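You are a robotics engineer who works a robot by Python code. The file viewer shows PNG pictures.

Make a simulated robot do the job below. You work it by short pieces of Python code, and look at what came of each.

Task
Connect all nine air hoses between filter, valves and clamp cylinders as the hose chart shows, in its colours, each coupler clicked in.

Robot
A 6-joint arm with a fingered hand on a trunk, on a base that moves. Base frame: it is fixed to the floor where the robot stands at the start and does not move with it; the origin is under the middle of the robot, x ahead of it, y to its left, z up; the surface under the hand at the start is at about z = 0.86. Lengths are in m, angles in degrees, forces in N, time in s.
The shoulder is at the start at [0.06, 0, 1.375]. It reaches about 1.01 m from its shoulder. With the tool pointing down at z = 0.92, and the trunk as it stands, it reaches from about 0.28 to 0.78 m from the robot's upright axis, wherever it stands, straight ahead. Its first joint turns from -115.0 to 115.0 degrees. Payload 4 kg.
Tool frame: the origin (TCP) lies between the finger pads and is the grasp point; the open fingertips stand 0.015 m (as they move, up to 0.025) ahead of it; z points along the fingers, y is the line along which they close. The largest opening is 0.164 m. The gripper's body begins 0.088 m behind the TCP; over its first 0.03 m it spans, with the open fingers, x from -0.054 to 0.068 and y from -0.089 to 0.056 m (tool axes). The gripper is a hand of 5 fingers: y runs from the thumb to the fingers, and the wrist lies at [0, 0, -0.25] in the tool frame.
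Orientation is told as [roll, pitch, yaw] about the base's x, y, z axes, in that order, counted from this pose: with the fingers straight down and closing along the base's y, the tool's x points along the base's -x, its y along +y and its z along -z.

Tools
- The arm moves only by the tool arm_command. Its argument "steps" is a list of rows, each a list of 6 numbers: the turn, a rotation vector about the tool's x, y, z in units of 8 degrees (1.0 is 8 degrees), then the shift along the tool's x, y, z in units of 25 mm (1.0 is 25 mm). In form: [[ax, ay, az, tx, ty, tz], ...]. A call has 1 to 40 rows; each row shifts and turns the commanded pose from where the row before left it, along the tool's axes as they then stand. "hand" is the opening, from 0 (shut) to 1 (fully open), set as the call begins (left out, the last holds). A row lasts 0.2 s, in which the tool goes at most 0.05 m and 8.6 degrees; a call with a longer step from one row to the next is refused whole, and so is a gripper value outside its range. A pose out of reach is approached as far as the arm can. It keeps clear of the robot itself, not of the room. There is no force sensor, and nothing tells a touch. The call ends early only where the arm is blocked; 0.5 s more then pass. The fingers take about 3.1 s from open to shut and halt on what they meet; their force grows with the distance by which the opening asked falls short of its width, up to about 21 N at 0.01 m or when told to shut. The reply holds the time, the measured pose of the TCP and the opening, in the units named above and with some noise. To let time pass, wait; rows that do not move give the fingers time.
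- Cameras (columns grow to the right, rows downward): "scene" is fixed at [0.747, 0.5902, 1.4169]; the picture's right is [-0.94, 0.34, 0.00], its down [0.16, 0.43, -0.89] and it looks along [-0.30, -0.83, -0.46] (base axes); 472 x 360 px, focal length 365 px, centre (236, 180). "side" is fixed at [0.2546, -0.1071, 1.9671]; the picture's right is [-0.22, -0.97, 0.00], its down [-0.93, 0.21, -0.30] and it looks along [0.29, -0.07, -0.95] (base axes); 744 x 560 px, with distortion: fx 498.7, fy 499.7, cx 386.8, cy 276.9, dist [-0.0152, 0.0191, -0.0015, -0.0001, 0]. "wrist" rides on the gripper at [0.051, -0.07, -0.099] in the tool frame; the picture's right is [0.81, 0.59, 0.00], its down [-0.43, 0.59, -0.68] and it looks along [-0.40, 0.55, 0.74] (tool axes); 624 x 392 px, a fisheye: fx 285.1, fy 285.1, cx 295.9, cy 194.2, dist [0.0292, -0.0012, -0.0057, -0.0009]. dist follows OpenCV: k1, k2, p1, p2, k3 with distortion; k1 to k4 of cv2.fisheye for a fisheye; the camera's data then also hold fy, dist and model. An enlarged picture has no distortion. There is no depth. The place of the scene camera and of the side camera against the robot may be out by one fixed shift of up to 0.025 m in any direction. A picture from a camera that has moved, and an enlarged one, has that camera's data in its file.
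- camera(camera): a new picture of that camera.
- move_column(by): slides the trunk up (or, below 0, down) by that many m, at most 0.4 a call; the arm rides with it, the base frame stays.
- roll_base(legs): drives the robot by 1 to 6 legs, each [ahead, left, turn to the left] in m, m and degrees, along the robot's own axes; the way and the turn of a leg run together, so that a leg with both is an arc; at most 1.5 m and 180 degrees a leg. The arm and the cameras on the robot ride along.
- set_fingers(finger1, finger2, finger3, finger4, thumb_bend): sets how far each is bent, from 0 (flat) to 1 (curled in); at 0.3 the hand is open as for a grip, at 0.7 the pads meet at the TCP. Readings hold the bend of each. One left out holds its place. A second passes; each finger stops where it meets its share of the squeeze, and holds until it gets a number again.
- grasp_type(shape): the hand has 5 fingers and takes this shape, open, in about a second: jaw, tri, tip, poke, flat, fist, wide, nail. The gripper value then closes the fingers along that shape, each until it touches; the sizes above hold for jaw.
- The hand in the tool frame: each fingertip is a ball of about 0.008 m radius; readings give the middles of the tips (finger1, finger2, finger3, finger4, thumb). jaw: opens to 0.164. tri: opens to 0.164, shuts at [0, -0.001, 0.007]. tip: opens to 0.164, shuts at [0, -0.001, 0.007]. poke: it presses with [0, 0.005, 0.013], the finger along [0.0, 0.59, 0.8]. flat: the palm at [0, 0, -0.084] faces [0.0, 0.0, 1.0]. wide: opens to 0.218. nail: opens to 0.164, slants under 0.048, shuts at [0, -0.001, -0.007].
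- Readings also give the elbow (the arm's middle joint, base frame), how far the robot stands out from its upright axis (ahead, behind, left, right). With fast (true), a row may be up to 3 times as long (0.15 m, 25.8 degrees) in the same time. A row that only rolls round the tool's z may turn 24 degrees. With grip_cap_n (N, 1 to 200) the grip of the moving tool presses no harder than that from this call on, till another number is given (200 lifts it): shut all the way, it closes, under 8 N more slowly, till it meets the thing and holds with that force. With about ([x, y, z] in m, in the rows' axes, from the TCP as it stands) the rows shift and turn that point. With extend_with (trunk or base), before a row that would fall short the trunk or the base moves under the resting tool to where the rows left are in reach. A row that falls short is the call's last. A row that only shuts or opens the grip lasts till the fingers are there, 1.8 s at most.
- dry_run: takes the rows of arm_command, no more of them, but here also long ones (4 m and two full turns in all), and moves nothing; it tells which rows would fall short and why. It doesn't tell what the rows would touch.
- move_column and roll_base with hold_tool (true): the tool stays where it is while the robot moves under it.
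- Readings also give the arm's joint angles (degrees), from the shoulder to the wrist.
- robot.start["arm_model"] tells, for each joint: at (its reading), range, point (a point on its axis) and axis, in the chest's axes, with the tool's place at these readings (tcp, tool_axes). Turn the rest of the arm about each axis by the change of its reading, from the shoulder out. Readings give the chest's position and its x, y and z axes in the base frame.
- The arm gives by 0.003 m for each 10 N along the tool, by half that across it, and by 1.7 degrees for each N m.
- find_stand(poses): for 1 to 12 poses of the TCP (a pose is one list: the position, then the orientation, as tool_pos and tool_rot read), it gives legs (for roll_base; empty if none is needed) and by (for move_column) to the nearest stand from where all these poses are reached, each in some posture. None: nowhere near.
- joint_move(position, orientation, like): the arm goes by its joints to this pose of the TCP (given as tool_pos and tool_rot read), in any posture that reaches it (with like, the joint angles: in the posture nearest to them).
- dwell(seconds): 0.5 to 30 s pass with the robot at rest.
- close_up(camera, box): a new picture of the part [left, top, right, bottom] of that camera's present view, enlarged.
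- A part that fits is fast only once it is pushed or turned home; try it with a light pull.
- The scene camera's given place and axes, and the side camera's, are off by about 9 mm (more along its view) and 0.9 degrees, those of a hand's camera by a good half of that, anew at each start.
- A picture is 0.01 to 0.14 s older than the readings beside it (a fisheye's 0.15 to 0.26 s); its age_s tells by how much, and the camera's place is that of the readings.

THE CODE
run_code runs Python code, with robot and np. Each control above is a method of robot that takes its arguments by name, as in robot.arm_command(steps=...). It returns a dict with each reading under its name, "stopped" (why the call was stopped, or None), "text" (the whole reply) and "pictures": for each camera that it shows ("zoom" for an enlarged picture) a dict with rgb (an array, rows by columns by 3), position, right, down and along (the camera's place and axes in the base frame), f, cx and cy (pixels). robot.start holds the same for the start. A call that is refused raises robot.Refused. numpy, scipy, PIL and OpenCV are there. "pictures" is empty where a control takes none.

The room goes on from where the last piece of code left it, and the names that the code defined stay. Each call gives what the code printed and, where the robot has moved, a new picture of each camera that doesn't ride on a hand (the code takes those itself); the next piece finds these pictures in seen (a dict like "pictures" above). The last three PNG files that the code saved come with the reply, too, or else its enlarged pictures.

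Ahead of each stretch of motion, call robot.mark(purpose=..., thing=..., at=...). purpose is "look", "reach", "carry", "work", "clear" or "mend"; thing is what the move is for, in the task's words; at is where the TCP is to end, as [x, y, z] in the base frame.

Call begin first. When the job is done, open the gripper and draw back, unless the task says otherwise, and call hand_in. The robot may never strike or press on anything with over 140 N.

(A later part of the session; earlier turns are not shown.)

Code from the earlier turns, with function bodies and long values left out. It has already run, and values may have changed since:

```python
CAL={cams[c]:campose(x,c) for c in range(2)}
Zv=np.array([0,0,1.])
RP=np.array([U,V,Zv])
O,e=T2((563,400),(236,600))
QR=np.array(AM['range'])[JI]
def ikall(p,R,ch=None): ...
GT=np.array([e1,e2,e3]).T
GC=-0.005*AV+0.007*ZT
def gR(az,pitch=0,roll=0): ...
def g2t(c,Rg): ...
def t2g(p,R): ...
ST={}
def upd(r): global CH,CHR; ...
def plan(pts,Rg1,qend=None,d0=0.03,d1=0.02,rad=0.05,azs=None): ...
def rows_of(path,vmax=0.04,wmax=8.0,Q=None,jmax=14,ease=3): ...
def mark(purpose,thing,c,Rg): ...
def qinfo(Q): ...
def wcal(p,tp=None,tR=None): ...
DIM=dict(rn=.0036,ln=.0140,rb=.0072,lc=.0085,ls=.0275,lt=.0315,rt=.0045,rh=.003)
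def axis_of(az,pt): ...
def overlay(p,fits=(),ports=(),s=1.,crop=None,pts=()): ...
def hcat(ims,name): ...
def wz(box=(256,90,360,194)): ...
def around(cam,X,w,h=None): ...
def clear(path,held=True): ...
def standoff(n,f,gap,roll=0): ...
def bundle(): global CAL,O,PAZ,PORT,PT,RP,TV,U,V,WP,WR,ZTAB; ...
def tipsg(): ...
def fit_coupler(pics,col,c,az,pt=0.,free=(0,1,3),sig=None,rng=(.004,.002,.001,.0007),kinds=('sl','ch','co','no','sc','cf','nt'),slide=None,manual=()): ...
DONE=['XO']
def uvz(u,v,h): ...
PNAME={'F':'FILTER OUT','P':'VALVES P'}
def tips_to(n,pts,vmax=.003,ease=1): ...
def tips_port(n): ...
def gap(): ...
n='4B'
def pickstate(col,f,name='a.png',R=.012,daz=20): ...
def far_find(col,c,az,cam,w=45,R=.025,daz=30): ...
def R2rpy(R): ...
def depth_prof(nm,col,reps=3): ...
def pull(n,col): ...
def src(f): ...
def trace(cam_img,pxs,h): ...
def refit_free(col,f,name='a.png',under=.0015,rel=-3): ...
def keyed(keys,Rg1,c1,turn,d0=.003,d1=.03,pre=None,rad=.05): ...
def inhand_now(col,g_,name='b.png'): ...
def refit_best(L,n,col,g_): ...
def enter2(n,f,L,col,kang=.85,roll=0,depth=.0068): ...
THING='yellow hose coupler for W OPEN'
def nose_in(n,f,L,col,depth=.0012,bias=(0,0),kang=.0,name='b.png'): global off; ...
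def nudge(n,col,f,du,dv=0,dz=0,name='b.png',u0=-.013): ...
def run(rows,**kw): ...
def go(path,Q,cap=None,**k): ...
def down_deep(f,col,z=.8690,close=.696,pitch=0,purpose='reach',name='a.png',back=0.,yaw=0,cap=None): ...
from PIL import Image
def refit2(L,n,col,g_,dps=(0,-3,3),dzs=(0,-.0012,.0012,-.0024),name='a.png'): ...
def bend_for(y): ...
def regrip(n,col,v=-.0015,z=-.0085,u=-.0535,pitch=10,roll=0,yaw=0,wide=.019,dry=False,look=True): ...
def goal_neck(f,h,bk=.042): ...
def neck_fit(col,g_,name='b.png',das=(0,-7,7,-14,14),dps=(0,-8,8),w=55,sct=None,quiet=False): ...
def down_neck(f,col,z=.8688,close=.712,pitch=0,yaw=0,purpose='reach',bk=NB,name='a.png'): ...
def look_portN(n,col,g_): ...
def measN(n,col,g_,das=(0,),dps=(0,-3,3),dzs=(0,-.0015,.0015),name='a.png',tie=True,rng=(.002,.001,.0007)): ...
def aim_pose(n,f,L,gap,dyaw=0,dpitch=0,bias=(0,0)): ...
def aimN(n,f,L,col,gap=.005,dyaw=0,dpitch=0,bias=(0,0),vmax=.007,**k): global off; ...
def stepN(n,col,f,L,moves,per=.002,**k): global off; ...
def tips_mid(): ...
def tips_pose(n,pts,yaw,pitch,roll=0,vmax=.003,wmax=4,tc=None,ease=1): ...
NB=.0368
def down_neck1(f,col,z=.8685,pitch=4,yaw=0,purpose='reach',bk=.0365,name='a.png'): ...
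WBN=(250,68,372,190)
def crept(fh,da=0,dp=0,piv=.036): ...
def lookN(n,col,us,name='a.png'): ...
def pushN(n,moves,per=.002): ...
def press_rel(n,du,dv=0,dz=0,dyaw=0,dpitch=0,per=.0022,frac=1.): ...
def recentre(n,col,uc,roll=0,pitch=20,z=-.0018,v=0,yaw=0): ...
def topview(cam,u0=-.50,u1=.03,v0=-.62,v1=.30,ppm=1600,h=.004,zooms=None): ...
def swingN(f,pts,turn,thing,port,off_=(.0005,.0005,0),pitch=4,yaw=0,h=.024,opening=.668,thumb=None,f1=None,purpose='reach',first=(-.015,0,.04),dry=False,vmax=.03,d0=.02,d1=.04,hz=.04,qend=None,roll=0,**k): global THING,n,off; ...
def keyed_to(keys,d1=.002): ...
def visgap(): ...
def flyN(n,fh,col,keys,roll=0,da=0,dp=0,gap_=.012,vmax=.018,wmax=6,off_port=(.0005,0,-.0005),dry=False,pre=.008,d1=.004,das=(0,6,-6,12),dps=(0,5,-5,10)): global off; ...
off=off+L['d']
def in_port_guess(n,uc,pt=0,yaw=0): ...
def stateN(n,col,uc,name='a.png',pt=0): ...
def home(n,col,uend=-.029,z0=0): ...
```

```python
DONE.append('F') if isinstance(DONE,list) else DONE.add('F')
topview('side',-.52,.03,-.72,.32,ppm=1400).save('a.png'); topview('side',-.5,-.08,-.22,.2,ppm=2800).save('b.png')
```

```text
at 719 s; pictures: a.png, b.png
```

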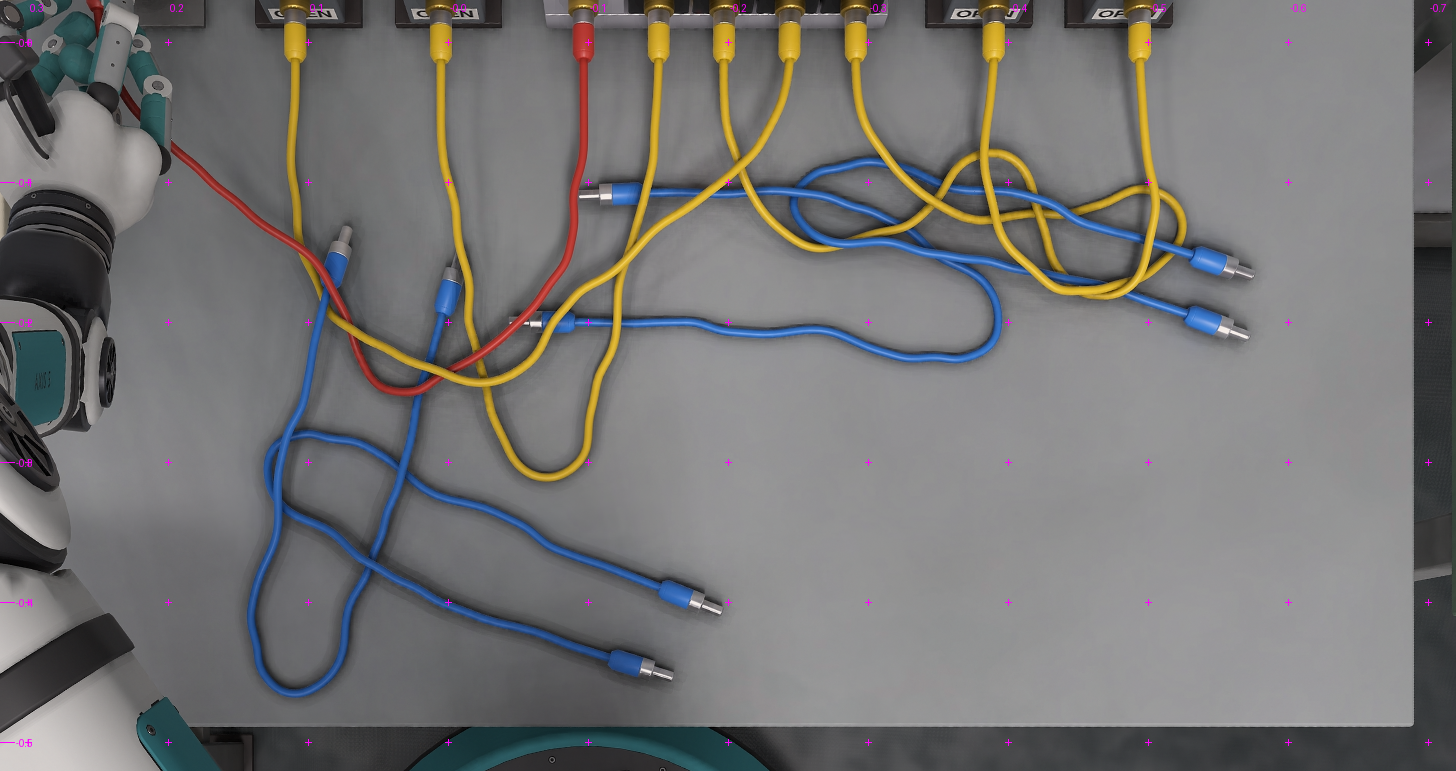

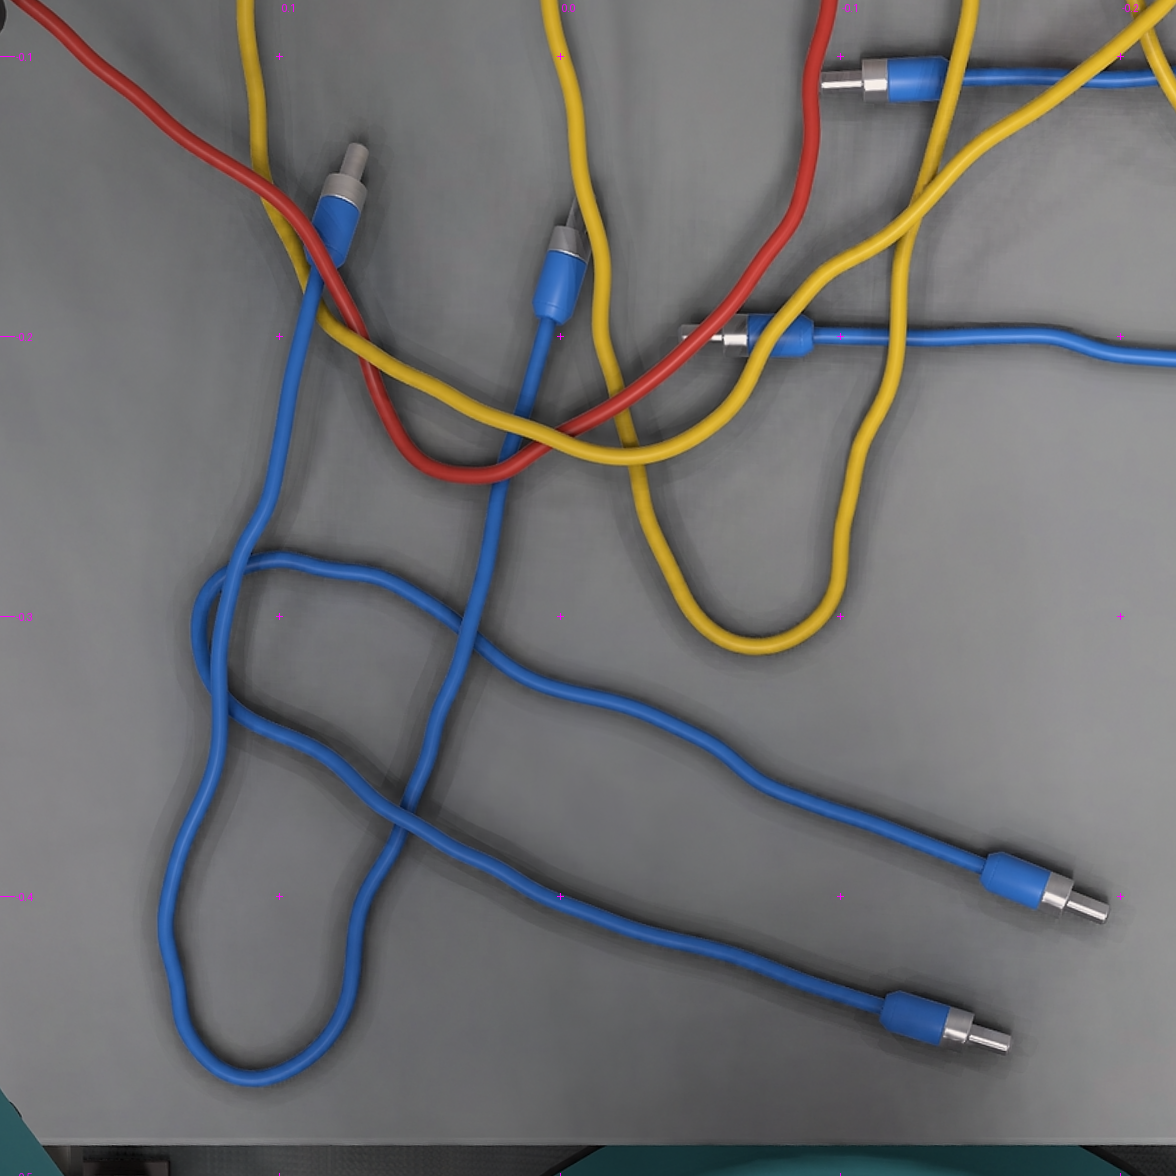

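```python
def az_uv(a): return a+PAZ
keys=[(-.06,.21,.165,-12,15),(-.2,.19,.16,-20,0),(-.38,.115,.08,-25,-22),(-.425,.108,.035,-25,-25),(-.428,.108,.0095,-25,-25)]
path,Q,ix=keyed_to(keys); qinfo(Q); clear(path,False); print(np.round(Q[ix]))
sv=dict(ST); ST['cp'],ST['cR']=path[-1]; ST['q']=Q[-1]
try:
    p2,Q2,ix=keyed_to([(-.47,.122,.0095,-30,-25),(-.51,.165,.009,-45,-25),(-.54,.22,.008,-55,-25)]); qinfo(Q2); clear(p2,False)
finally: ST.update(sv)
print(p2[-1][0],R2rpy(p2[-1][1]))
rows=rows_of(path+p2,vmax=.05,wmax=8,ease=1); r=robot.dry_run(steps=rows); print(r['text'][:600])
```

```text
q min [-39.  46.  93.  39. -54. 126.] max [-24.  70. 136.  67. -28. 168.] end [-39.  61. 133.  42. -31. 168.] ok True
max u (mm) [ -25.  -45.  -88. -131. -174. -213. -250. -287. -318. -346. -365.] worst -25
min h (mm) [108. 147. 153. 151. 143. 128. 110.  92.  72.  42.   1.] worst 1
nose pitch [20, 14, 9, 4, -1, -7, -12, -17, -21, -24, -25]
[[-26.  62.  99.  46. -49. 129.]
 [-33.  49. 117.  65. -41. 127.]
 [-35.  49. 135.  54. -28. 151.]
 [-38.  56. 135.  44. -30. 165.]]
q min [-66.  60. 119.  42. -31. 143.] max [-39.  61. 133. 121. -22. 174.] end [-66.  61. 119. 121. -23. 143.] ok False
max u (mm) [-365. -380. -395. -410. -424. -436. -448. -458. -466. -474. -482.] worst -365
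min h (mm) [ 1.  1.  1.  0.  0.  0.  0. -0. -0. -1. -1.] worst -1
nose pitch [-25, -25, -25, -25, -25, -25, -25, -25, -25, -25, -25]
[0.2676 0.2594 0.8774] [-18.952847738036922, 13.277408277215779, 68.77404840952413]
every row is in reach
fingertips at the last pose, as now bent (base frame): [[0.269, 0.23, 0.879], [0.261, 0.253, 0.868], [0.27, 0.258, 0.928], [0.278, 0.264, 0.868], [0.297, 0.249, 0.88]]
at 719 s; pictures: scene, side
```

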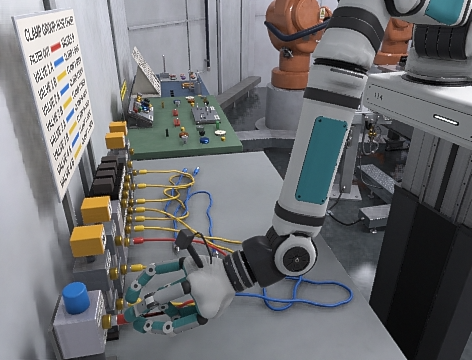

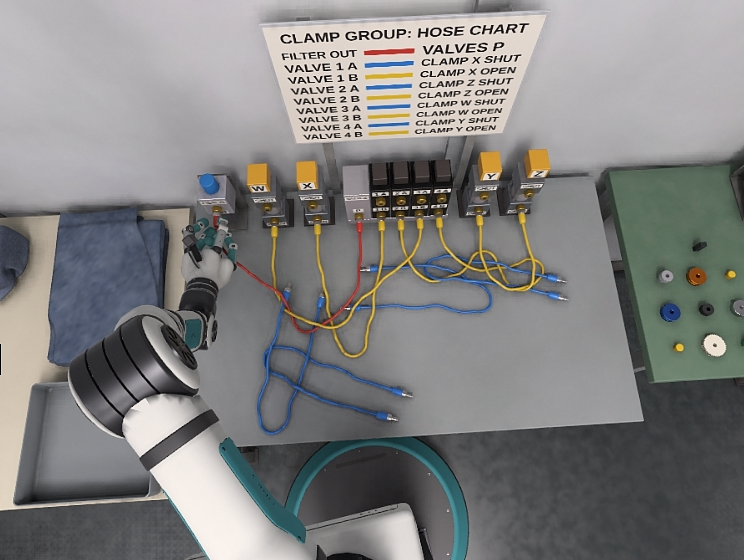

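```python
keys=[(-.06,.21,.165,-12,15),(-.2,.19,.16,-20,0),(-.38,.115,.08,-28,-16),(-.425,.108,.035,-30,-19),(-.428,.108,.0098,-30,-19)]
path,Q,ix=keyed_to(keys); qinfo(Q)
k2=[(-.47,.12,.0098,-34,-18),(-.51,.152,.009,-40,-16),(-.552,.20,.007,-44,-15)]
sv=dict(ST); ST['cp'],ST['cR']=path[-1]; ST['q']=Q[-1]
try: p2,Q2,ix=keyed_to(k2); qinfo(Q2)
finally: ST.update(sv)
if Q2[:,5].max()<169.5 and Q[:,5].max()<169.5:
    cc,Rg=t2g(ST['cp'],ST['cR']); mark('clear',THING+' at '+PNAME[n],uvz(-.06,.21,.165),Rg); upd(robot.set_fingers(finger2=.668,finger4=.668))
    THING='blue hose for VALVE 3 A and W SHUT'; mark('reach',THING,uvz(-.428,.108,.0098),gR(-30,-19)); go(path,Q,vmax=.035,wmax=7); tipsg()
    w=robot.camera(camera='wrist')['pictures']['wrist']['rgb']; hcat([Image.fromarray(w),Image.fromarray(around('scene',uvz(-.43,.1,.01),90)['rgb'])],'a.png')
```

```text
q min [-44.  48.  93.  39. -54. 126.] max [-24.  70. 135.  67. -34. 168.] end [-44.  63. 131.  54. -35. 168.] ok True
q min [-75.  63. 120.  54. -35. 151.] max [-44.  64. 132. 113. -30. 171.] end [-75.  64. 120. 113. -31. 151.] ok False
at 719 s; pictures: none, as the robot has not moved
```

```python
keys=[(-.06,.21,.165,-12,15),(-.2,.19,.16,-22,0),(-.38,.115,.08,-33,-14),(-.425,.108,.035,-36,-17),(-.428,.108,.0098,-36,-17)]
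path,Q,ix=keyed_to(keys); qinfo(Q)
k2=[(-.47,.12,.0098,-41,-15),(-.51,.152,.009,-45,-14),(-.552,.20,.007,-47,-13)]
sv=dict(ST); ST['cp'],ST['cR']=path[-1]; ST['q']=Q[-1]
try: p2,Q2,ix=keyed_to(k2); qinfo(Q2)
finally: ST.update(sv)
if Q2[:,5].max()<169.5 and Q[:,5].max()<169.5:
    cc,Rg=t2g(ST['cp'],ST['cR']); mark('clear',THING+' at '+PNAME[n],uvz(-.06,.21,.165),Rg); upd(robot.set_fingers(finger2=.675,finger4=.675))
    THING='blue hose for VALVE 3 A and W SHUT'; mark('reach',THING,uvz(-.428,.108,.0098),gR(-36,-17)); go(path,Q,vmax=.035,wmax=7); tipsg()
    w=robot.camera(camera='wrist')['pictures']['wrist']['rgb']; hcat([Image.fromarray(w),Image.fromarray(around('scene',uvz(-.43,.1,.01),90)['rgb'])],'a.png')
```

```text
q min [-47.  48.  93.  39. -54. 125.] max [-24.  70. 133.  72. -34. 167.] end [-47.  63. 130.  63. -35. 167.] ok True
q min [-75.  63. 118.  63. -35. 148.] max [-47.  65. 130. 119. -32. 168.] end [-75.  65. 118. 119. -34. 148.] ok True
t 723.1 pinch [0.3604 0.1321 0.8703] err(mm,g-frame) [ 1.6  1.3 -0. ] rot [-0.26  0.09 -0.06] q [-46.1  63.1 129.2  63.8 -34.6 165.6]
  f2 [ -0.2 -13.7   0.1] f4 [ 0.1 13.8  1.6] [0.6, 0.67, 1.0, 0.67, 0.6]
at 723 s; pictures: scene, side, a.png
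```

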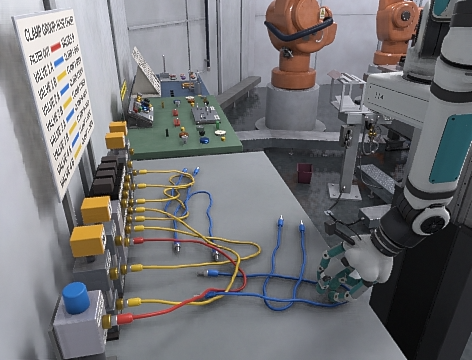

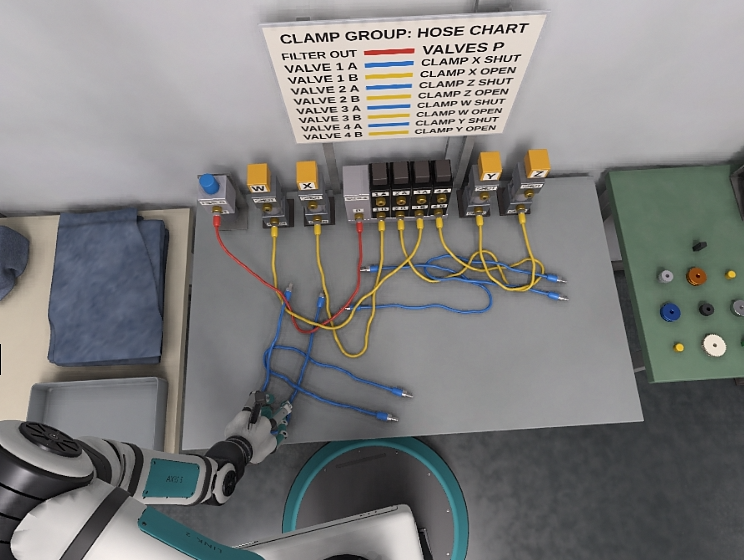

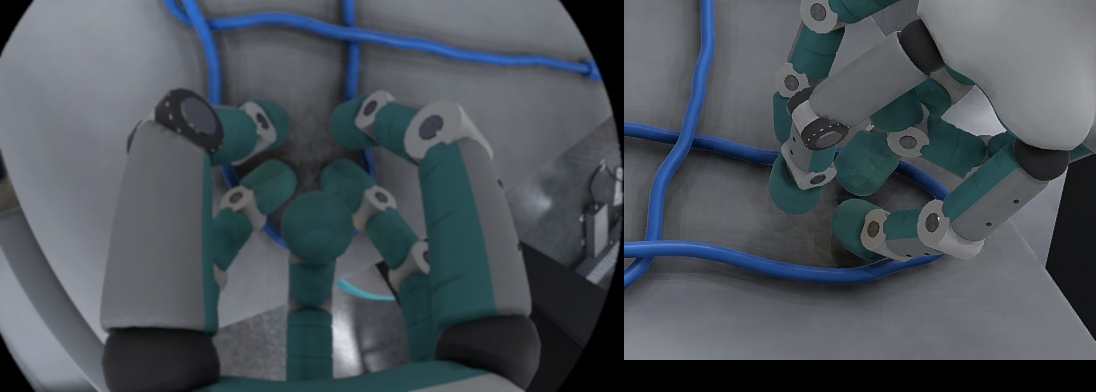

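```python
print(ST['r']['elbow'])
k2=[(-.47,.12,.0088,-41,-15),(-.51,.152,.0075,-45,-14),(-.552,.20,.001,-47,-13)]
p2,Q2,ix=keyed_to(k2); qinfo(Q2)
mark('work',THING+', drawn out from under the others',uvz(*k2[-1][:3]),gR(-47,-13)); go(p2,Q2,vmax=.012,wmax=5); tipsg(); print(ST['r']['elbow'])
topview('side',-.62,-.05,-.3,.34,ppm=2000).save('a.png')
```

```text
[0.2906, 0.2343, 1.4979]
q min [-75.  63. 117.  63. -35. 148.] max [-46.  66. 130. 118. -32. 167.] end [-75.  66. 117. 118. -34. 148.] ok True
t 727.4 pinch [0.2525 0.2428 0.8615] err(mm,g-frame) [ 1.2  0.5 -0.3] rot [0.15 0.26 0.24] q [-74.5  65.7 117.1 117.5 -33.4 148.7]
  f2 [ -0.5 -12.8   1.1] f4 [ 0.1 13.8  1.6] [0.6, 0.67, 1.0, 0.68, 0.6]
[0.1514, 0.3249, 1.4819]
at 731 s; pictures: scene, side, a.png
```

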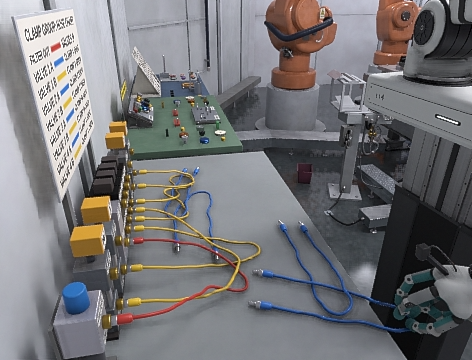

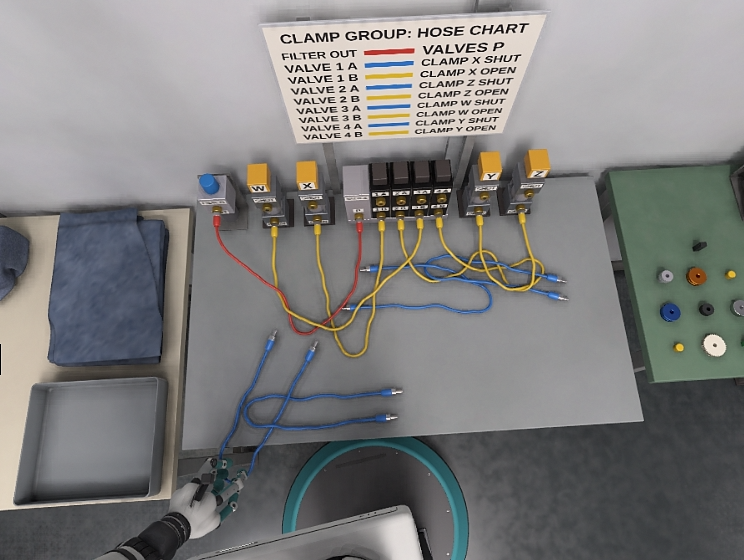

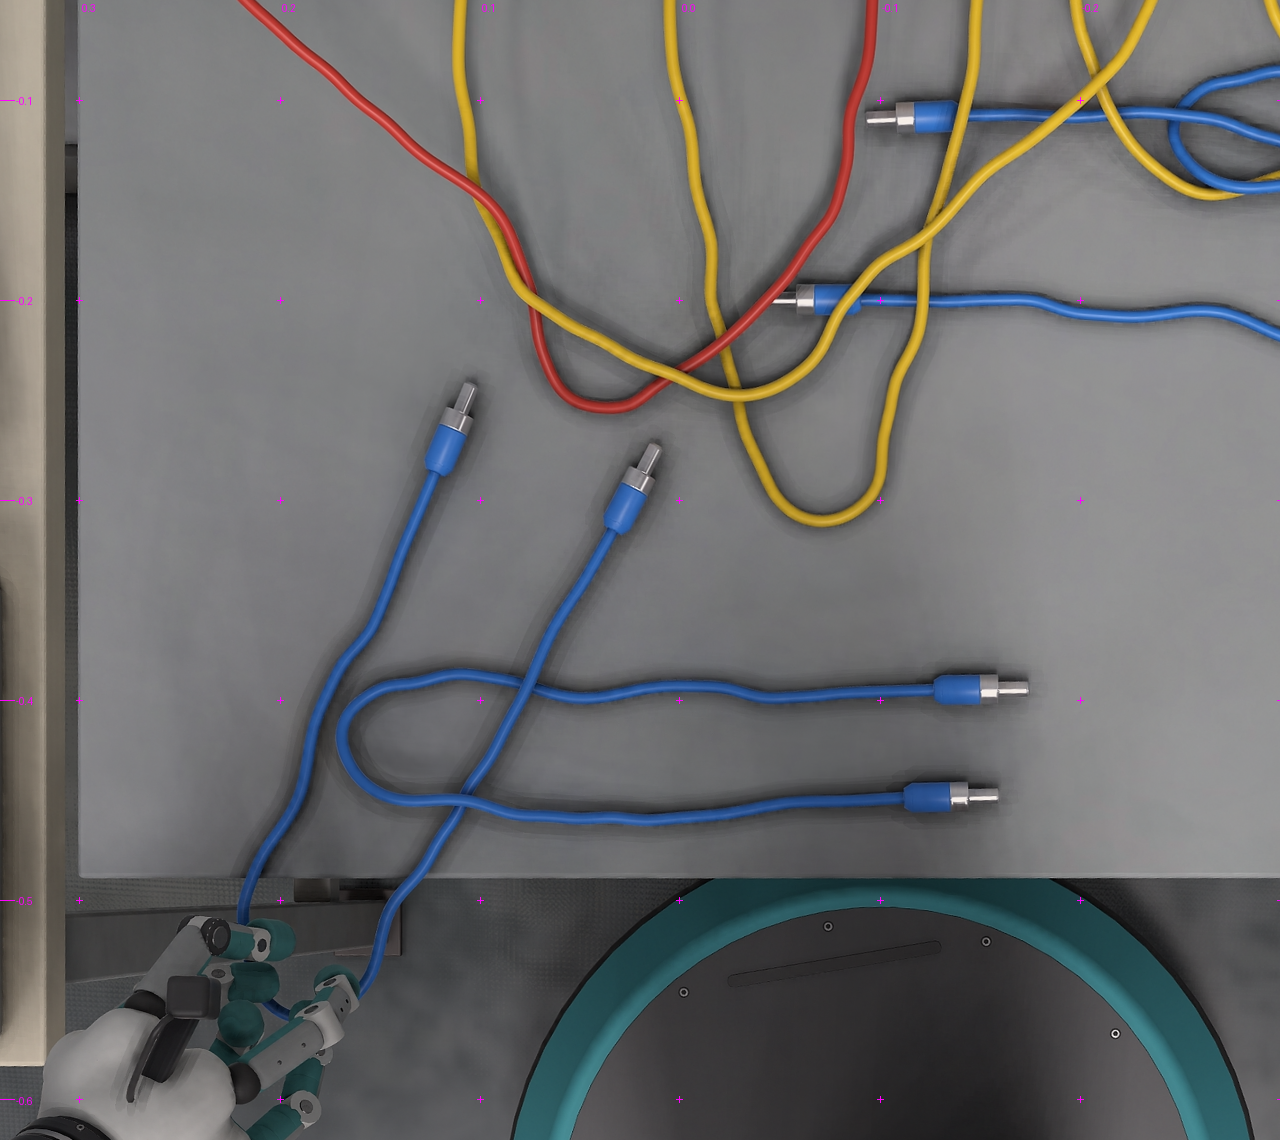

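```python
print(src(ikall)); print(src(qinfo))
f,im=far_find('b',uvz(-.394,-.159,.0073),-99,'side'); hcat([im],'a.png')
def qs(u,v,h,az,pt,ro=0):
    p,R=g2t(uvz(u,v,h),gR(az,pt,ro)); S=ikall(p,R); print((u,v,h,az,pt),[np.round(s).astype(int).tolist() for s in S])
for k in [(-.394,-.122,.008,-99,4),(-.38,-.38,.03,-95,6),(-.27,-.37,.06,-75,10),(-.15,-.27,.1,-50,14),(-.1,-.12,.125,-20,14),(-.06,0,.1225,-9.5,2),(-.035,0,.1225,-9.5,20),(-.06,-.15,.1225,-9.5,2),(-.035,-.15,.1225,-9.5,20),(-.035,-.24,.1225,-9.5,20)]: qs(*k)
```

```text
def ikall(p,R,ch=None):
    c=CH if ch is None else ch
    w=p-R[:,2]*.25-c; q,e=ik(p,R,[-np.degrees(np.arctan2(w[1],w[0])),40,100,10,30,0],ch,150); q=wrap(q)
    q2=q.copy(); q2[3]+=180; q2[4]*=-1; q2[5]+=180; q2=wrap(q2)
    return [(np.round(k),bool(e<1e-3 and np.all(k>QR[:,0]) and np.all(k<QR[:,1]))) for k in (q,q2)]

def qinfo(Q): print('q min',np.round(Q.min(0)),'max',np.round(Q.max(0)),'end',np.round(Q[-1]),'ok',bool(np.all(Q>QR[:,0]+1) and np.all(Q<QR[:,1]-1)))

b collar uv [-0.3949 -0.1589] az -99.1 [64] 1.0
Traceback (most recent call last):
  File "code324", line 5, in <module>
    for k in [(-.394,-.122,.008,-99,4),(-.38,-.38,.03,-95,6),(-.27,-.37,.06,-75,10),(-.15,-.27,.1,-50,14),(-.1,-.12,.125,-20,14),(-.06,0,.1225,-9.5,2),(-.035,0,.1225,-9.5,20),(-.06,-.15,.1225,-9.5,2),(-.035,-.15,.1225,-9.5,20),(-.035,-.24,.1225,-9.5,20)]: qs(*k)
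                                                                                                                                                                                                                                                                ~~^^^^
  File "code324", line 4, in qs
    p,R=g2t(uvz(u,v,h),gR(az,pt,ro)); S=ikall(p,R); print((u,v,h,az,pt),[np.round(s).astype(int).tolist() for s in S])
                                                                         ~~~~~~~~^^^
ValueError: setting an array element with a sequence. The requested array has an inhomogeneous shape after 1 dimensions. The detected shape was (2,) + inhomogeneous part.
at 734 s; pictures: a.png
```

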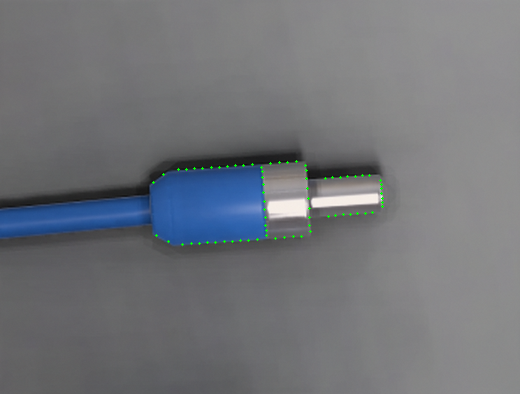

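```python
def qs(u,v,h,az,pt,ro=0):
    p,R=g2t(uvz(u,v,h),gR(az,pt,ro)); S=ikall(p,R); print((u,v,h,az,pt,ro),[(s[0].astype(int).tolist(),s[1]) for s in S])
for k in [(-.394,-.122,.008,-99,4),(-.38,-.38,.03,-95,6),(-.27,-.37,.06,-75,10),(-.15,-.27,.1,-50,14),(-.1,-.12,.125,-20,14),(-.06,0,.1225,-9.5,2),(-.035,0,.1225,-9.5,20),(-.06,-.15,.1225,-9.5,2),(-.035,-.15,.1225,-9.5,20),(-.035,-.24,.1225,-9.5,20)]: qs(*k)
g,im=far_find('b',uvz(-.255,.11,.0073),-32,'side'); g2,im2=far_find('b',uvz(-.285,.02,.0073),-36,'side'); hcat([im,im2],'a.png'); print(QR)
```

```text
(-0.394, -0.122, 0.008, -99, 4, 0) [([-16, 73, 114, -71, 49, -27], True), ([-16, 73, 114, 109, -49, 153], True)]
(-0.38, -0.38, 0.03, -95, 6, 0) [([29, 71, 118, -119, 58, -27], True), ([29, 71, 118, 61, -58, 153], True)]
(-0.27, -0.37, 0.06, -75, 10, 0) [([27, 68, 115, -133, 60, -33], True), ([27, 68, 115, 47, -60, 147], True)]
(-0.15, -0.27, 0.1, -50, 14, 0) [([18, 64, 114, -148, 61, -37], True), ([18, 64, 114, 32, -61, 143], True)]
(-0.1, -0.12, 0.125, -20, 14, 0) [([11, 60, 118, -171, 60, -36], False), ([11, 60, 118, 9, -60, 144], True)]
(-0.06, 0, 0.1225, -9.5, 2, 0) [([1, 56, 110, -169, 36, -39], False), ([1, 56, 110, 11, -36, 141], True)]
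(-0.035, 0, 0.1225, -9.5, 20, 0) [([1, 66, 106, -171, 60, -37], False), ([1, 66, 106, 9, -60, 143], True)]
(-0.06, -0.15, 0.1225, -9.5, 2, 0) [([20, 56, 109, 166, 36, -31], False), ([20, 56, 109, -14, -36, 149], True)]
(-0.035, -0.15, 0.1225, -9.5, 20, 0) [([21, 66, 105, 168, 60, -34], False), ([21, 66, 105, -12, -60, 146], True)]
(-0.035, -0.24, 0.1225, -9.5, 20, 0) [([32, 67, 101, 155, 57, -31], True), ([32, 67, 101, -25, -57, 149], True)]
b collar uv [-0.2573  0.1093] az -32.3 [69] 0.99
b collar uv [-0.2872  0.0182] az -37.0 [64] 0.99
[[-112.  112.]
 [ -18.  155.]
 [   2.  147.]
 [-164.  164.]
 [ -81.   81.]
 [-172.  172.]]
at 738 s; pictures: a.png
```

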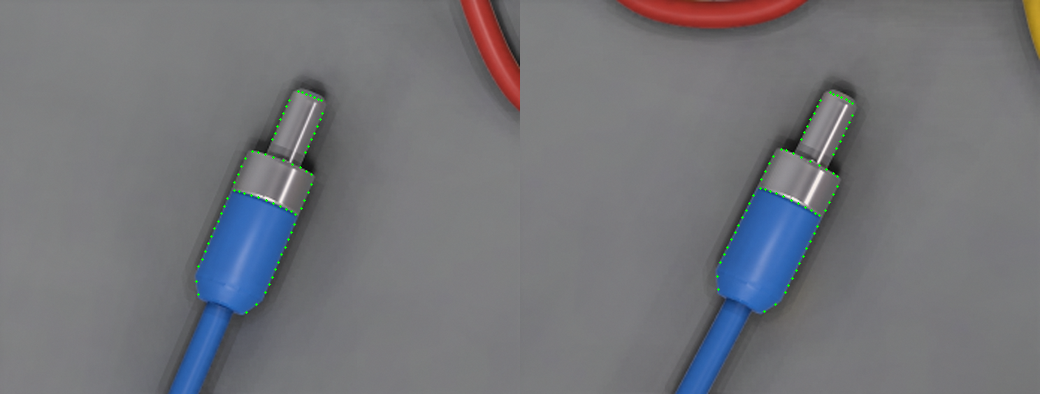

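```python
def swingK(f,keys,thing,port,off_=(.0005,.0005,0),pitch=4,yaw=0,roll=0,h=.022,opening=.676,purpose='reach',dry=False,vmax=.035,hz=.025,clear_mark=True,thumb=None,f1=None):
    global off,THING,n
    cg,Rg1=goal_neck(f,h,NB); Rg1=Rg1@gR(yaw,pitch,roll); o=np.array(off_); cc,Rg=t2g(ST['cp'],ST['cR'])
    path,Q,ix=keyed(keys,Rg1,cg-o,0,d1=.02,pre=-Zv*hz,rad=.04); qinfo(Q)
    if dry: clear(path,False); print('rows',len(rows_of(path,Q=Q,vmax=vmax,wmax=8))); return
    if opening:
        fs=dict(finger2=opening,finger4=opening)
        if thumb: fs['thumb_bend']=thumb
        if f1: fs['finger1']=f1
        if clear_mark: mark('clear',THING+' at '+PNAME[n],uvz(*keys[0][:3]),Rg)
        upd(robot.set_fingers(**fs))
    THING=thing; n=port; mark(purpose,THING,cg-Zv*(h-.008),Rg1); go(path,Q,vmax=vmax,wmax=8); off=o.copy(); tipsg()
keys=[(-.552,.195,.05,-48,-11),(-.48,.08,.085,-68,-4)]
swingK(f,keys,'blue hose coupler for X SHUT','XS',dry=True)
swingK(f,keys,'blue hose coupler for X SHUT','XS',opening=None)
f=pickstate('b',f)
```

```text
q min [-75.  56. 116. 110. -49. 146.] max [-16.  71. 129. 121. -34. 154.] end [-16.  71. 116. 110. -49. 152.] ok True
max u (mm) [-504. -501. -484. -463. -443. -424. -408. -388. -366. -346. -334.] worst -334
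min h (mm) [-8. 29. 51. 61. 70. 70. 63. 56. 49. 41. 12.] worst -8
nose pitch [-13, -11, -9, -7, -5, -3, -1, 1, 2, 3, 4]
rows 14
q min [-75.  56. 116. 110. -49. 146.] max [-16.  71. 129. 121. -34. 154.] end [-16.  71. 116. 110. -49. 152.] ok True
t 741.3 pinch [ 0.3552 -0.1013  0.8826] err(mm,g-frame) [-0.1  3.  -0.5] rot [ 0.04 -0.08  0.21] q [-16.3  70.8 115.9 109.9 -49.4 152.2]
  f2 [ -0.5 -12.8   1.1] f4 [ 0.1 13.8  1.6] [0.6, 0.67, 1.0, 0.68, 0.6]
b collar uv [-0.3965 -0.157 ] az -99.4 [56] 0.97
pinch goal in hand frame [ 12.9  -1.4 -14.9] daz -0.3 | hand higher than thought: camera -2.0 reading -0.5
at 741 s; pictures: scene, side, a.png
```

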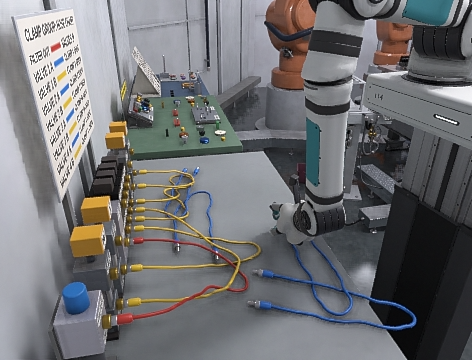

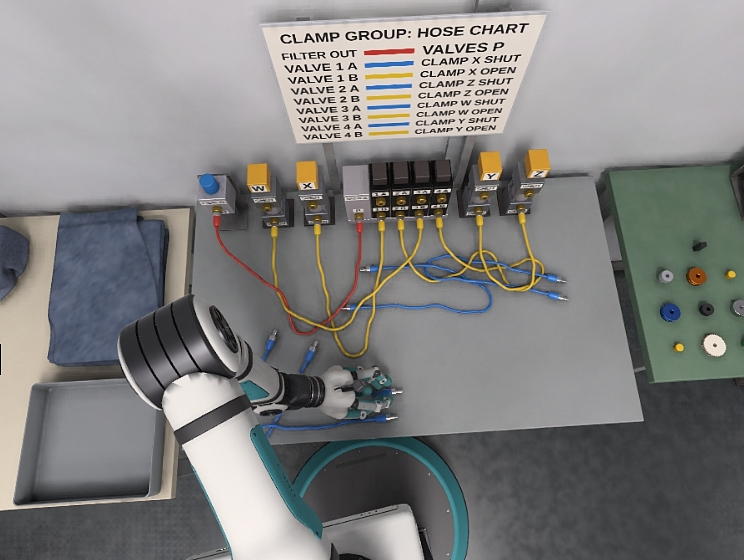

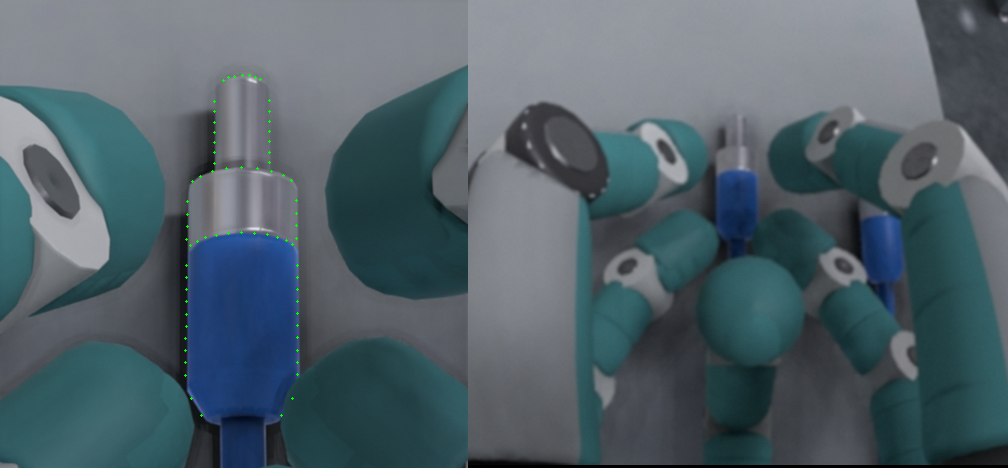

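```python
def neck_fit(col,g_,name='b.png',das=(0,-7,7,-14,14),dps=(0,-8,8),w=55,sct=None,scene=True):
    cc,Rg=t2g(ST['cp']+off,ST['cR']); zw=wcal(wz(WBN),ST['cp']+off,ST['cR']); sc=around('scene',cc+Rg@np.array([.025,0,-.005]),w*.75/np.linalg.norm(cc-CAL['scene'][0]))
    if sct is not None: sc['position']=sc['position']+sct
    t=(ST['tips']-GC)@GT; m=(t[1]+t[3])/2; best=None
    for dp in dps:
        for da in das:
            a=axis_of(g_['az']+da,g_['pt']+dp); a0=axis_of(g_['az'],g_['pt']); c=g_['c']+(a-a0)*.036; ax=Rg@a
            try: f=fit_coupler([zw,sc] if scene else [zw],col,cc+Rg@c,np.degrees(np.arctan2(ax[1],ax[0])),np.degrees(np.arcsin(ax[2])),free=(0,1,2,3,4),sig=(.003,.003,.003 if scene else .0015,5,5 if scene else 3),slide=.002 if scene else None,rng=(.003,.0015,.001,.0007))
            except Exception: continue
            s=(f['n'][0]+(1.5*f['n'][1] if scene else 0))*f['inl']
            if best is None or s>best[0]: best=(s,f)
            if s>(105 if scene else 58): break
        if best and best[0]>(105 if scene else 58): break
    f=best[1]; a=Rg.T@axis_of(f['az'],f['pt']); g=dict(c=Rg.T@(f['c']-cc),az=np.degrees(np.arctan2(a[1],a[0])),pt=np.degrees(np.arcsin(a[2])),n=f['n'],w=f)
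    rear=g['c']-a*DIM['lt']; print('in hand: collar',np.round(g['c']*1000,1),'yaw %.1f pitch %.1f'%(g['az'],g['pt']),'| world pitch %.1f'%f['pt'],'| rear from tips',np.round((rear-m)*1000,1),f['n'],round(f['inl'],2),'gap %.1f'%gap(),'vis %.1f'%visgap())
    hcat([overlay(zw,[f],s=.9),overlay(sc,[f],s=1.2)],name); return g
def pickN(f,col,z=.8678,pitch=4,yaw=0,roll=0,purpose='reach',bk=.0365,close=.716,pt=0.):
    cg,Rg1=goal_neck(f,.008,bk); Rg1=Rg1@gR(yaw,pitch,roll); mark(purpose,THING,cg,Rg1)
    cr,_=t2g(ST['p'],ST['R']); cc,_=t2g(ST['cp'],ST['cR']); goal=cg-off; goal[2]=z-np.clip((cr-cc)[2]*.4,-.0008,.0005)
    path,Q=plan(([goal+Zv*.010] if cc[2]-goal[2]>.012 else [])+[goal],Rg1,d0=0,d1=.009,rad=.004); go(path,Q,vmax=.006,wmax=4)
    tipsg(); a=Rg1.T@axis_of(f['az'],pt)
    g=neck_fit(col,dict(c=a*bk-Zv*.001,az=np.degrees(np.arctan2(a[1],a[0])),pt=np.degrees(np.arcsin(a[2]))),'a.png',das=(0,),dps=(0,),scene=False)
    rear=g['c']-axis_of(g['az'],g['pt'])*DIM['lt']
    if not(.0345<g['c'][0]<.0376 and abs(rear[1])<.0025 and g['n'][0]>35): print('NOT CLOSED'); return g,False
    upd(robot.set_fingers(finger2=close,finger4=close)); tipsg()
    return neck_fit(col,dict(g,c=np.r_[.038,g['c'][1:]]),'b.png',das=(0,),dps=(0,),scene=False),True
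fh,ok=pickN(f,'b')
```

```text
t 743.5 pinch [ 0.3542 -0.0991  0.868 ] err(mm,g-frame) [-0.5  3.  -0. ] rot [ 0.16 -0.12  0.07] q [-16.6  73.3 113.7 110.4 -49.3 152.6]
  f2 [ -0.5 -12.8   1.1] f4 [ 0.1 13.8  1.6] [0.6, 0.68, 1.0, 0.68, 0.6]
in hand: collar [35.2  0.6 -0.8] yaw 0.3 pitch -5.3 | world pitch -1.3 | rear from tips [ 3.2 -0.1  0.8] [64] 0.99 gap 26.7 vis 6.8
  f2 [  1.2 -10.6   1.2] f4 [1.1 9.5 1.3] [0.6, 0.68, 1.0, 0.68, 0.6]
in hand: collar [36.2  0.6 -0.9] yaw 0.3 pitch -5.5 | world pitch -1.5 | rear from tips [2.8 1.  1. ] [56] 1.0 gap 20.0 vis 3.2
at 746 s; pictures: scene, side, a.png, b.png
```

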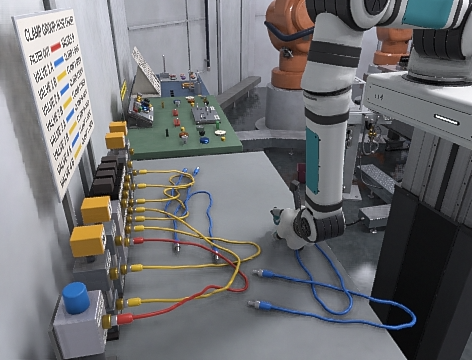

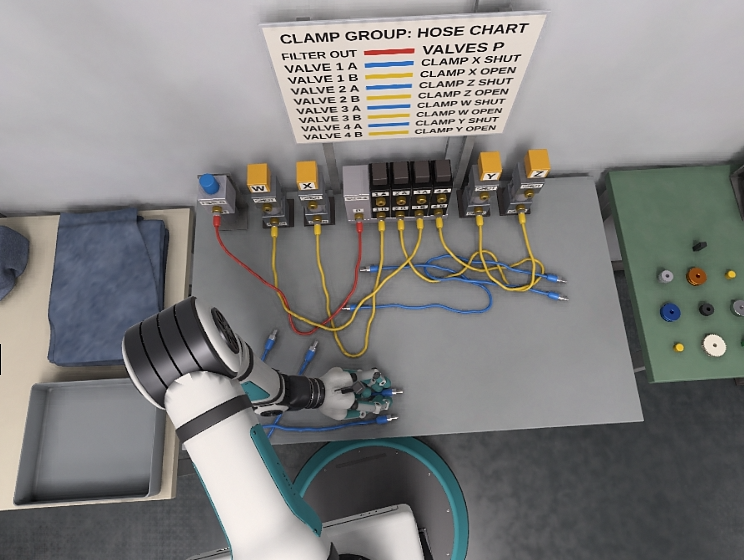

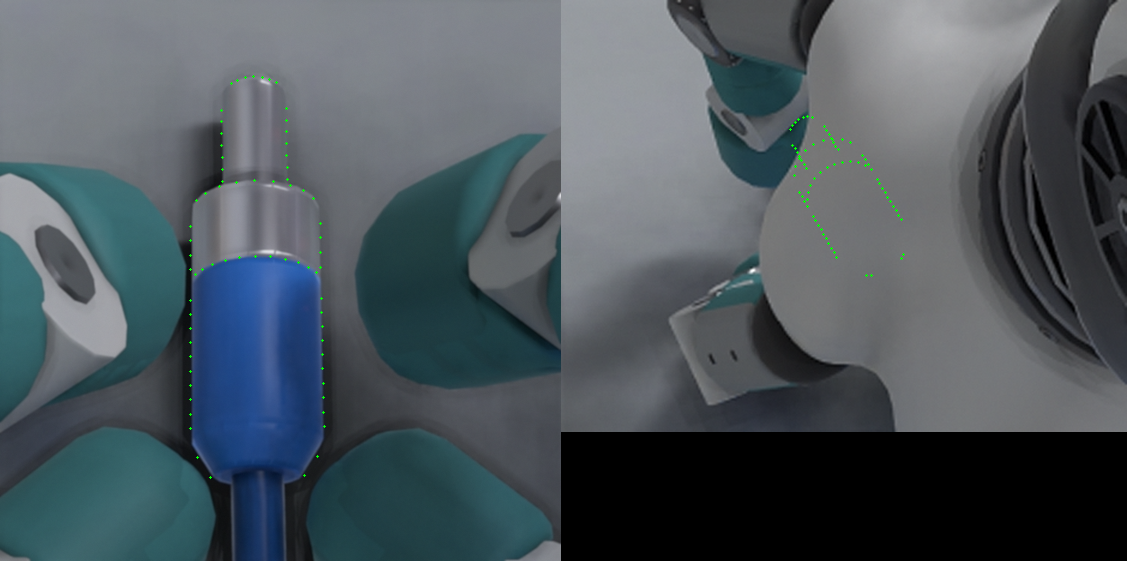

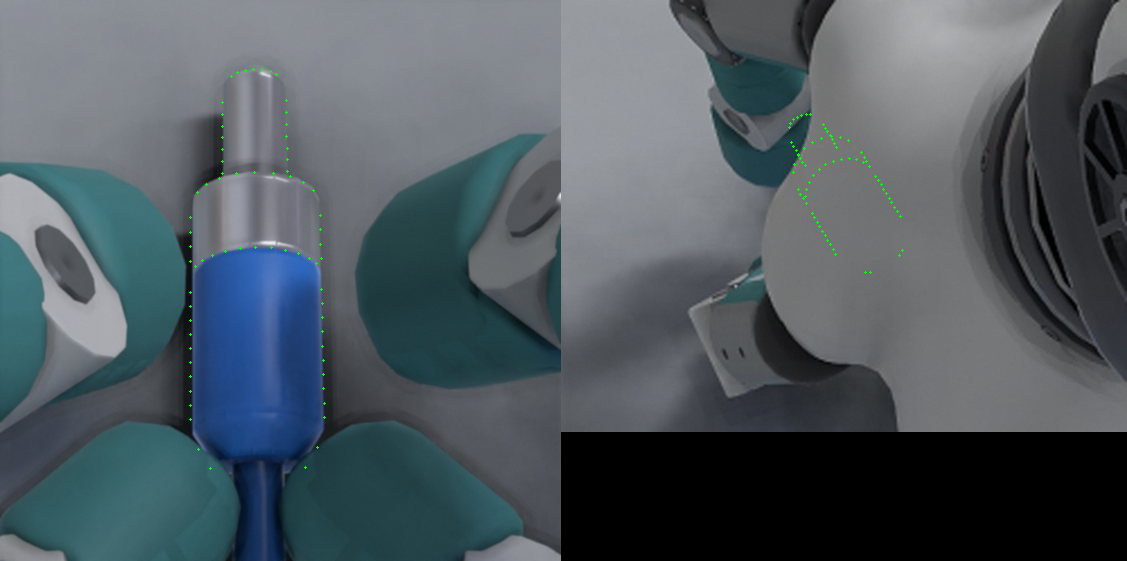

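```python
cc,_=t2g(ST['cp'],ST['cR']); k0=RP@(cc-O)
path,Q,ix=keyed_to([(k0[0],k0[1]-.002,.026,-99,6),(-.385,-.22,.036,-96,8),(-.362,-.37,.04,-91,8)]); qinfo(Q)
mark('carry',THING,*standoff(n,fh,.012)); go(path,Q,vmax=.014,wmax=5); tipsg()
fh=neck_fit('b',fh,das=(0,6,-6),dps=(0,),scene=False); topview('side',-.62,-.05,-.55,.3,ppm=1600).save('a.png')
```

```text
q min [-17.  70. 114.  60. -60. 152.] max [ 26.  73. 121. 111. -49. 158.] end [ 26.  70. 119.  60. -60. 153.] ok True
t 750.9 pinch [ 0.3455 -0.35    0.9003] err(mm,g-frame) [-0.5  1.  -0.6] rot [ 0.08  0.21 -0.11] q [ 25.9  70.2 118.7  60.1 -59.9 153.4]
  f2 [  0.4 -10.1  -1.4] f4 [ 0.2 11.2 -1.4] [0.6, 0.68, 1.0, 0.67, 0.6]
in hand: collar [36.2  0.6 -0.9] yaw 0.3 pitch -5.5 | world pitch 2.5 | rear from tips [ 3.7 -0.1  3.6] [0] 1.0 gap 21.3 vis 3.2
at 751 s; pictures: scene, side, b.png, a.png
```

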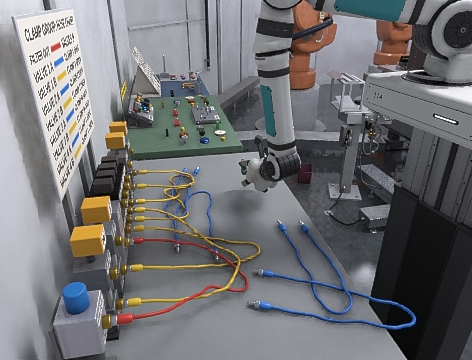

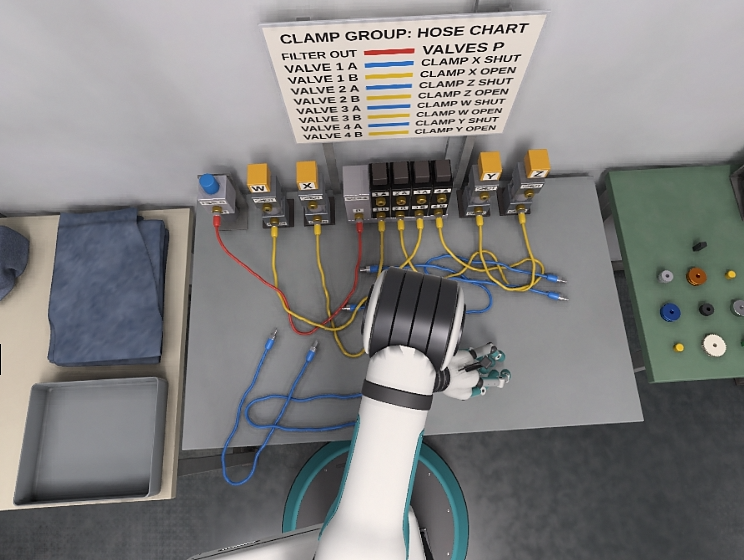

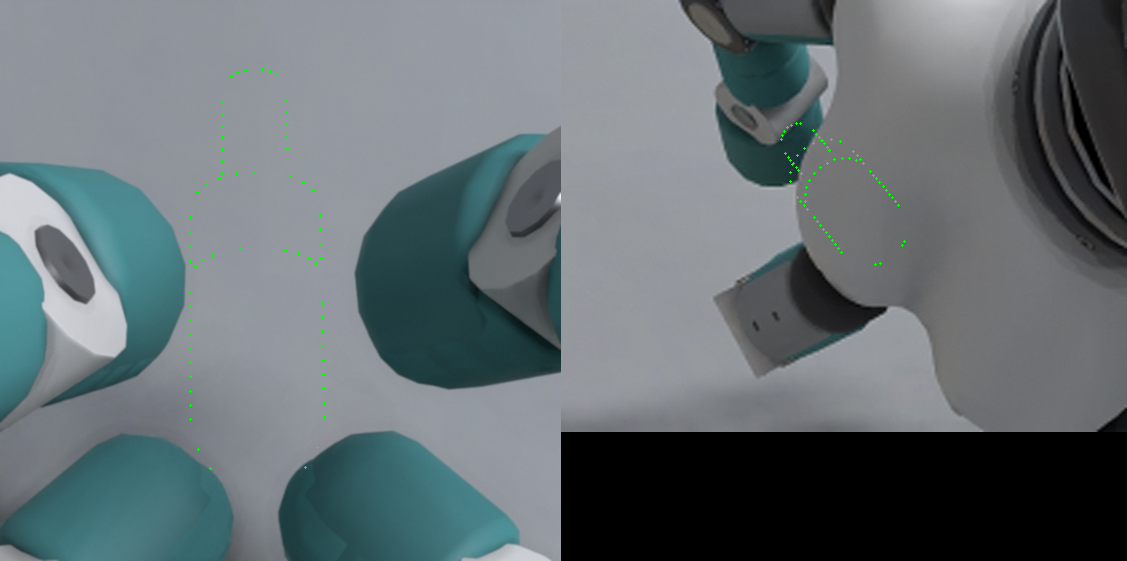

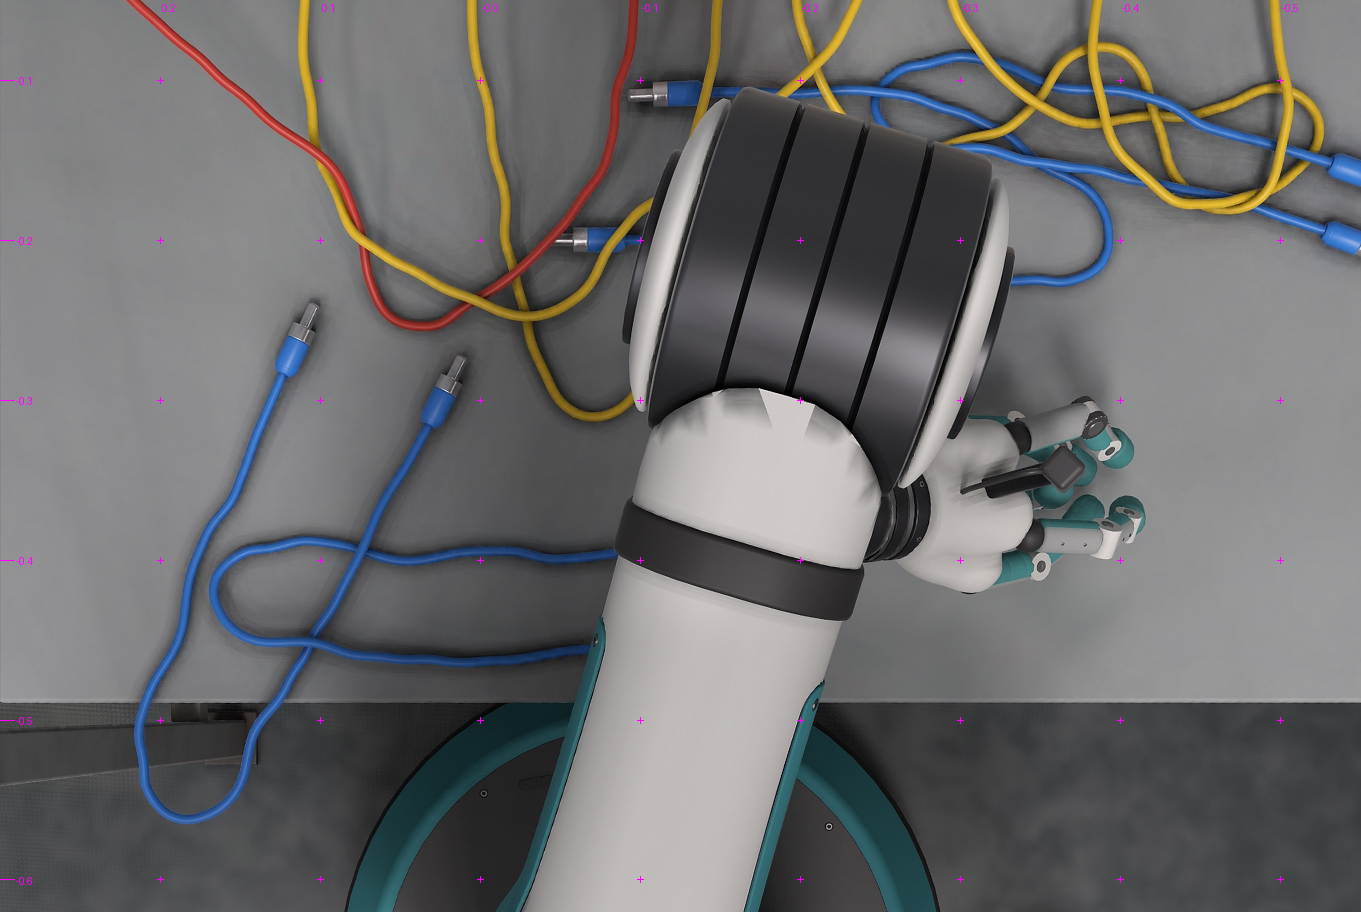

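```python
swingK(f,[(-.375,-.27,.055,-95,6)],'blue hose coupler for X SHUT','XS',opening=.674,purpose='mend',clear_mark=False)
f=pickstate('b',f)
```

```text
q min [-17.  66. 116.  60. -60. 151.] max [ 26.  71. 123. 111. -49. 156.] end [-17.  71. 116. 111. -49. 152.] ok True
t 755.0 pinch [ 0.3526 -0.0991  0.8836] err(mm,g-frame) [0.1 1.5 0.5] rot [-0.18 -0.09  0.2 ] q [-16.5  70.8 115.8 110.8 -49.5 151.8]
  f2 [  0.6 -13.5   0.2] f4 [-0.7 13.1  1.2] [0.6, 0.67, 1.0, 0.67, 0.6]
b collar uv [-0.3933 -0.158 ] az -97.3 [56] 1.0
pinch goal in hand frame [ 15.9   2.5 -15.1] daz 2.1 | hand higher than thought: camera -1.5 reading 0.5
at 755 s; pictures: scene, side, a.png
```

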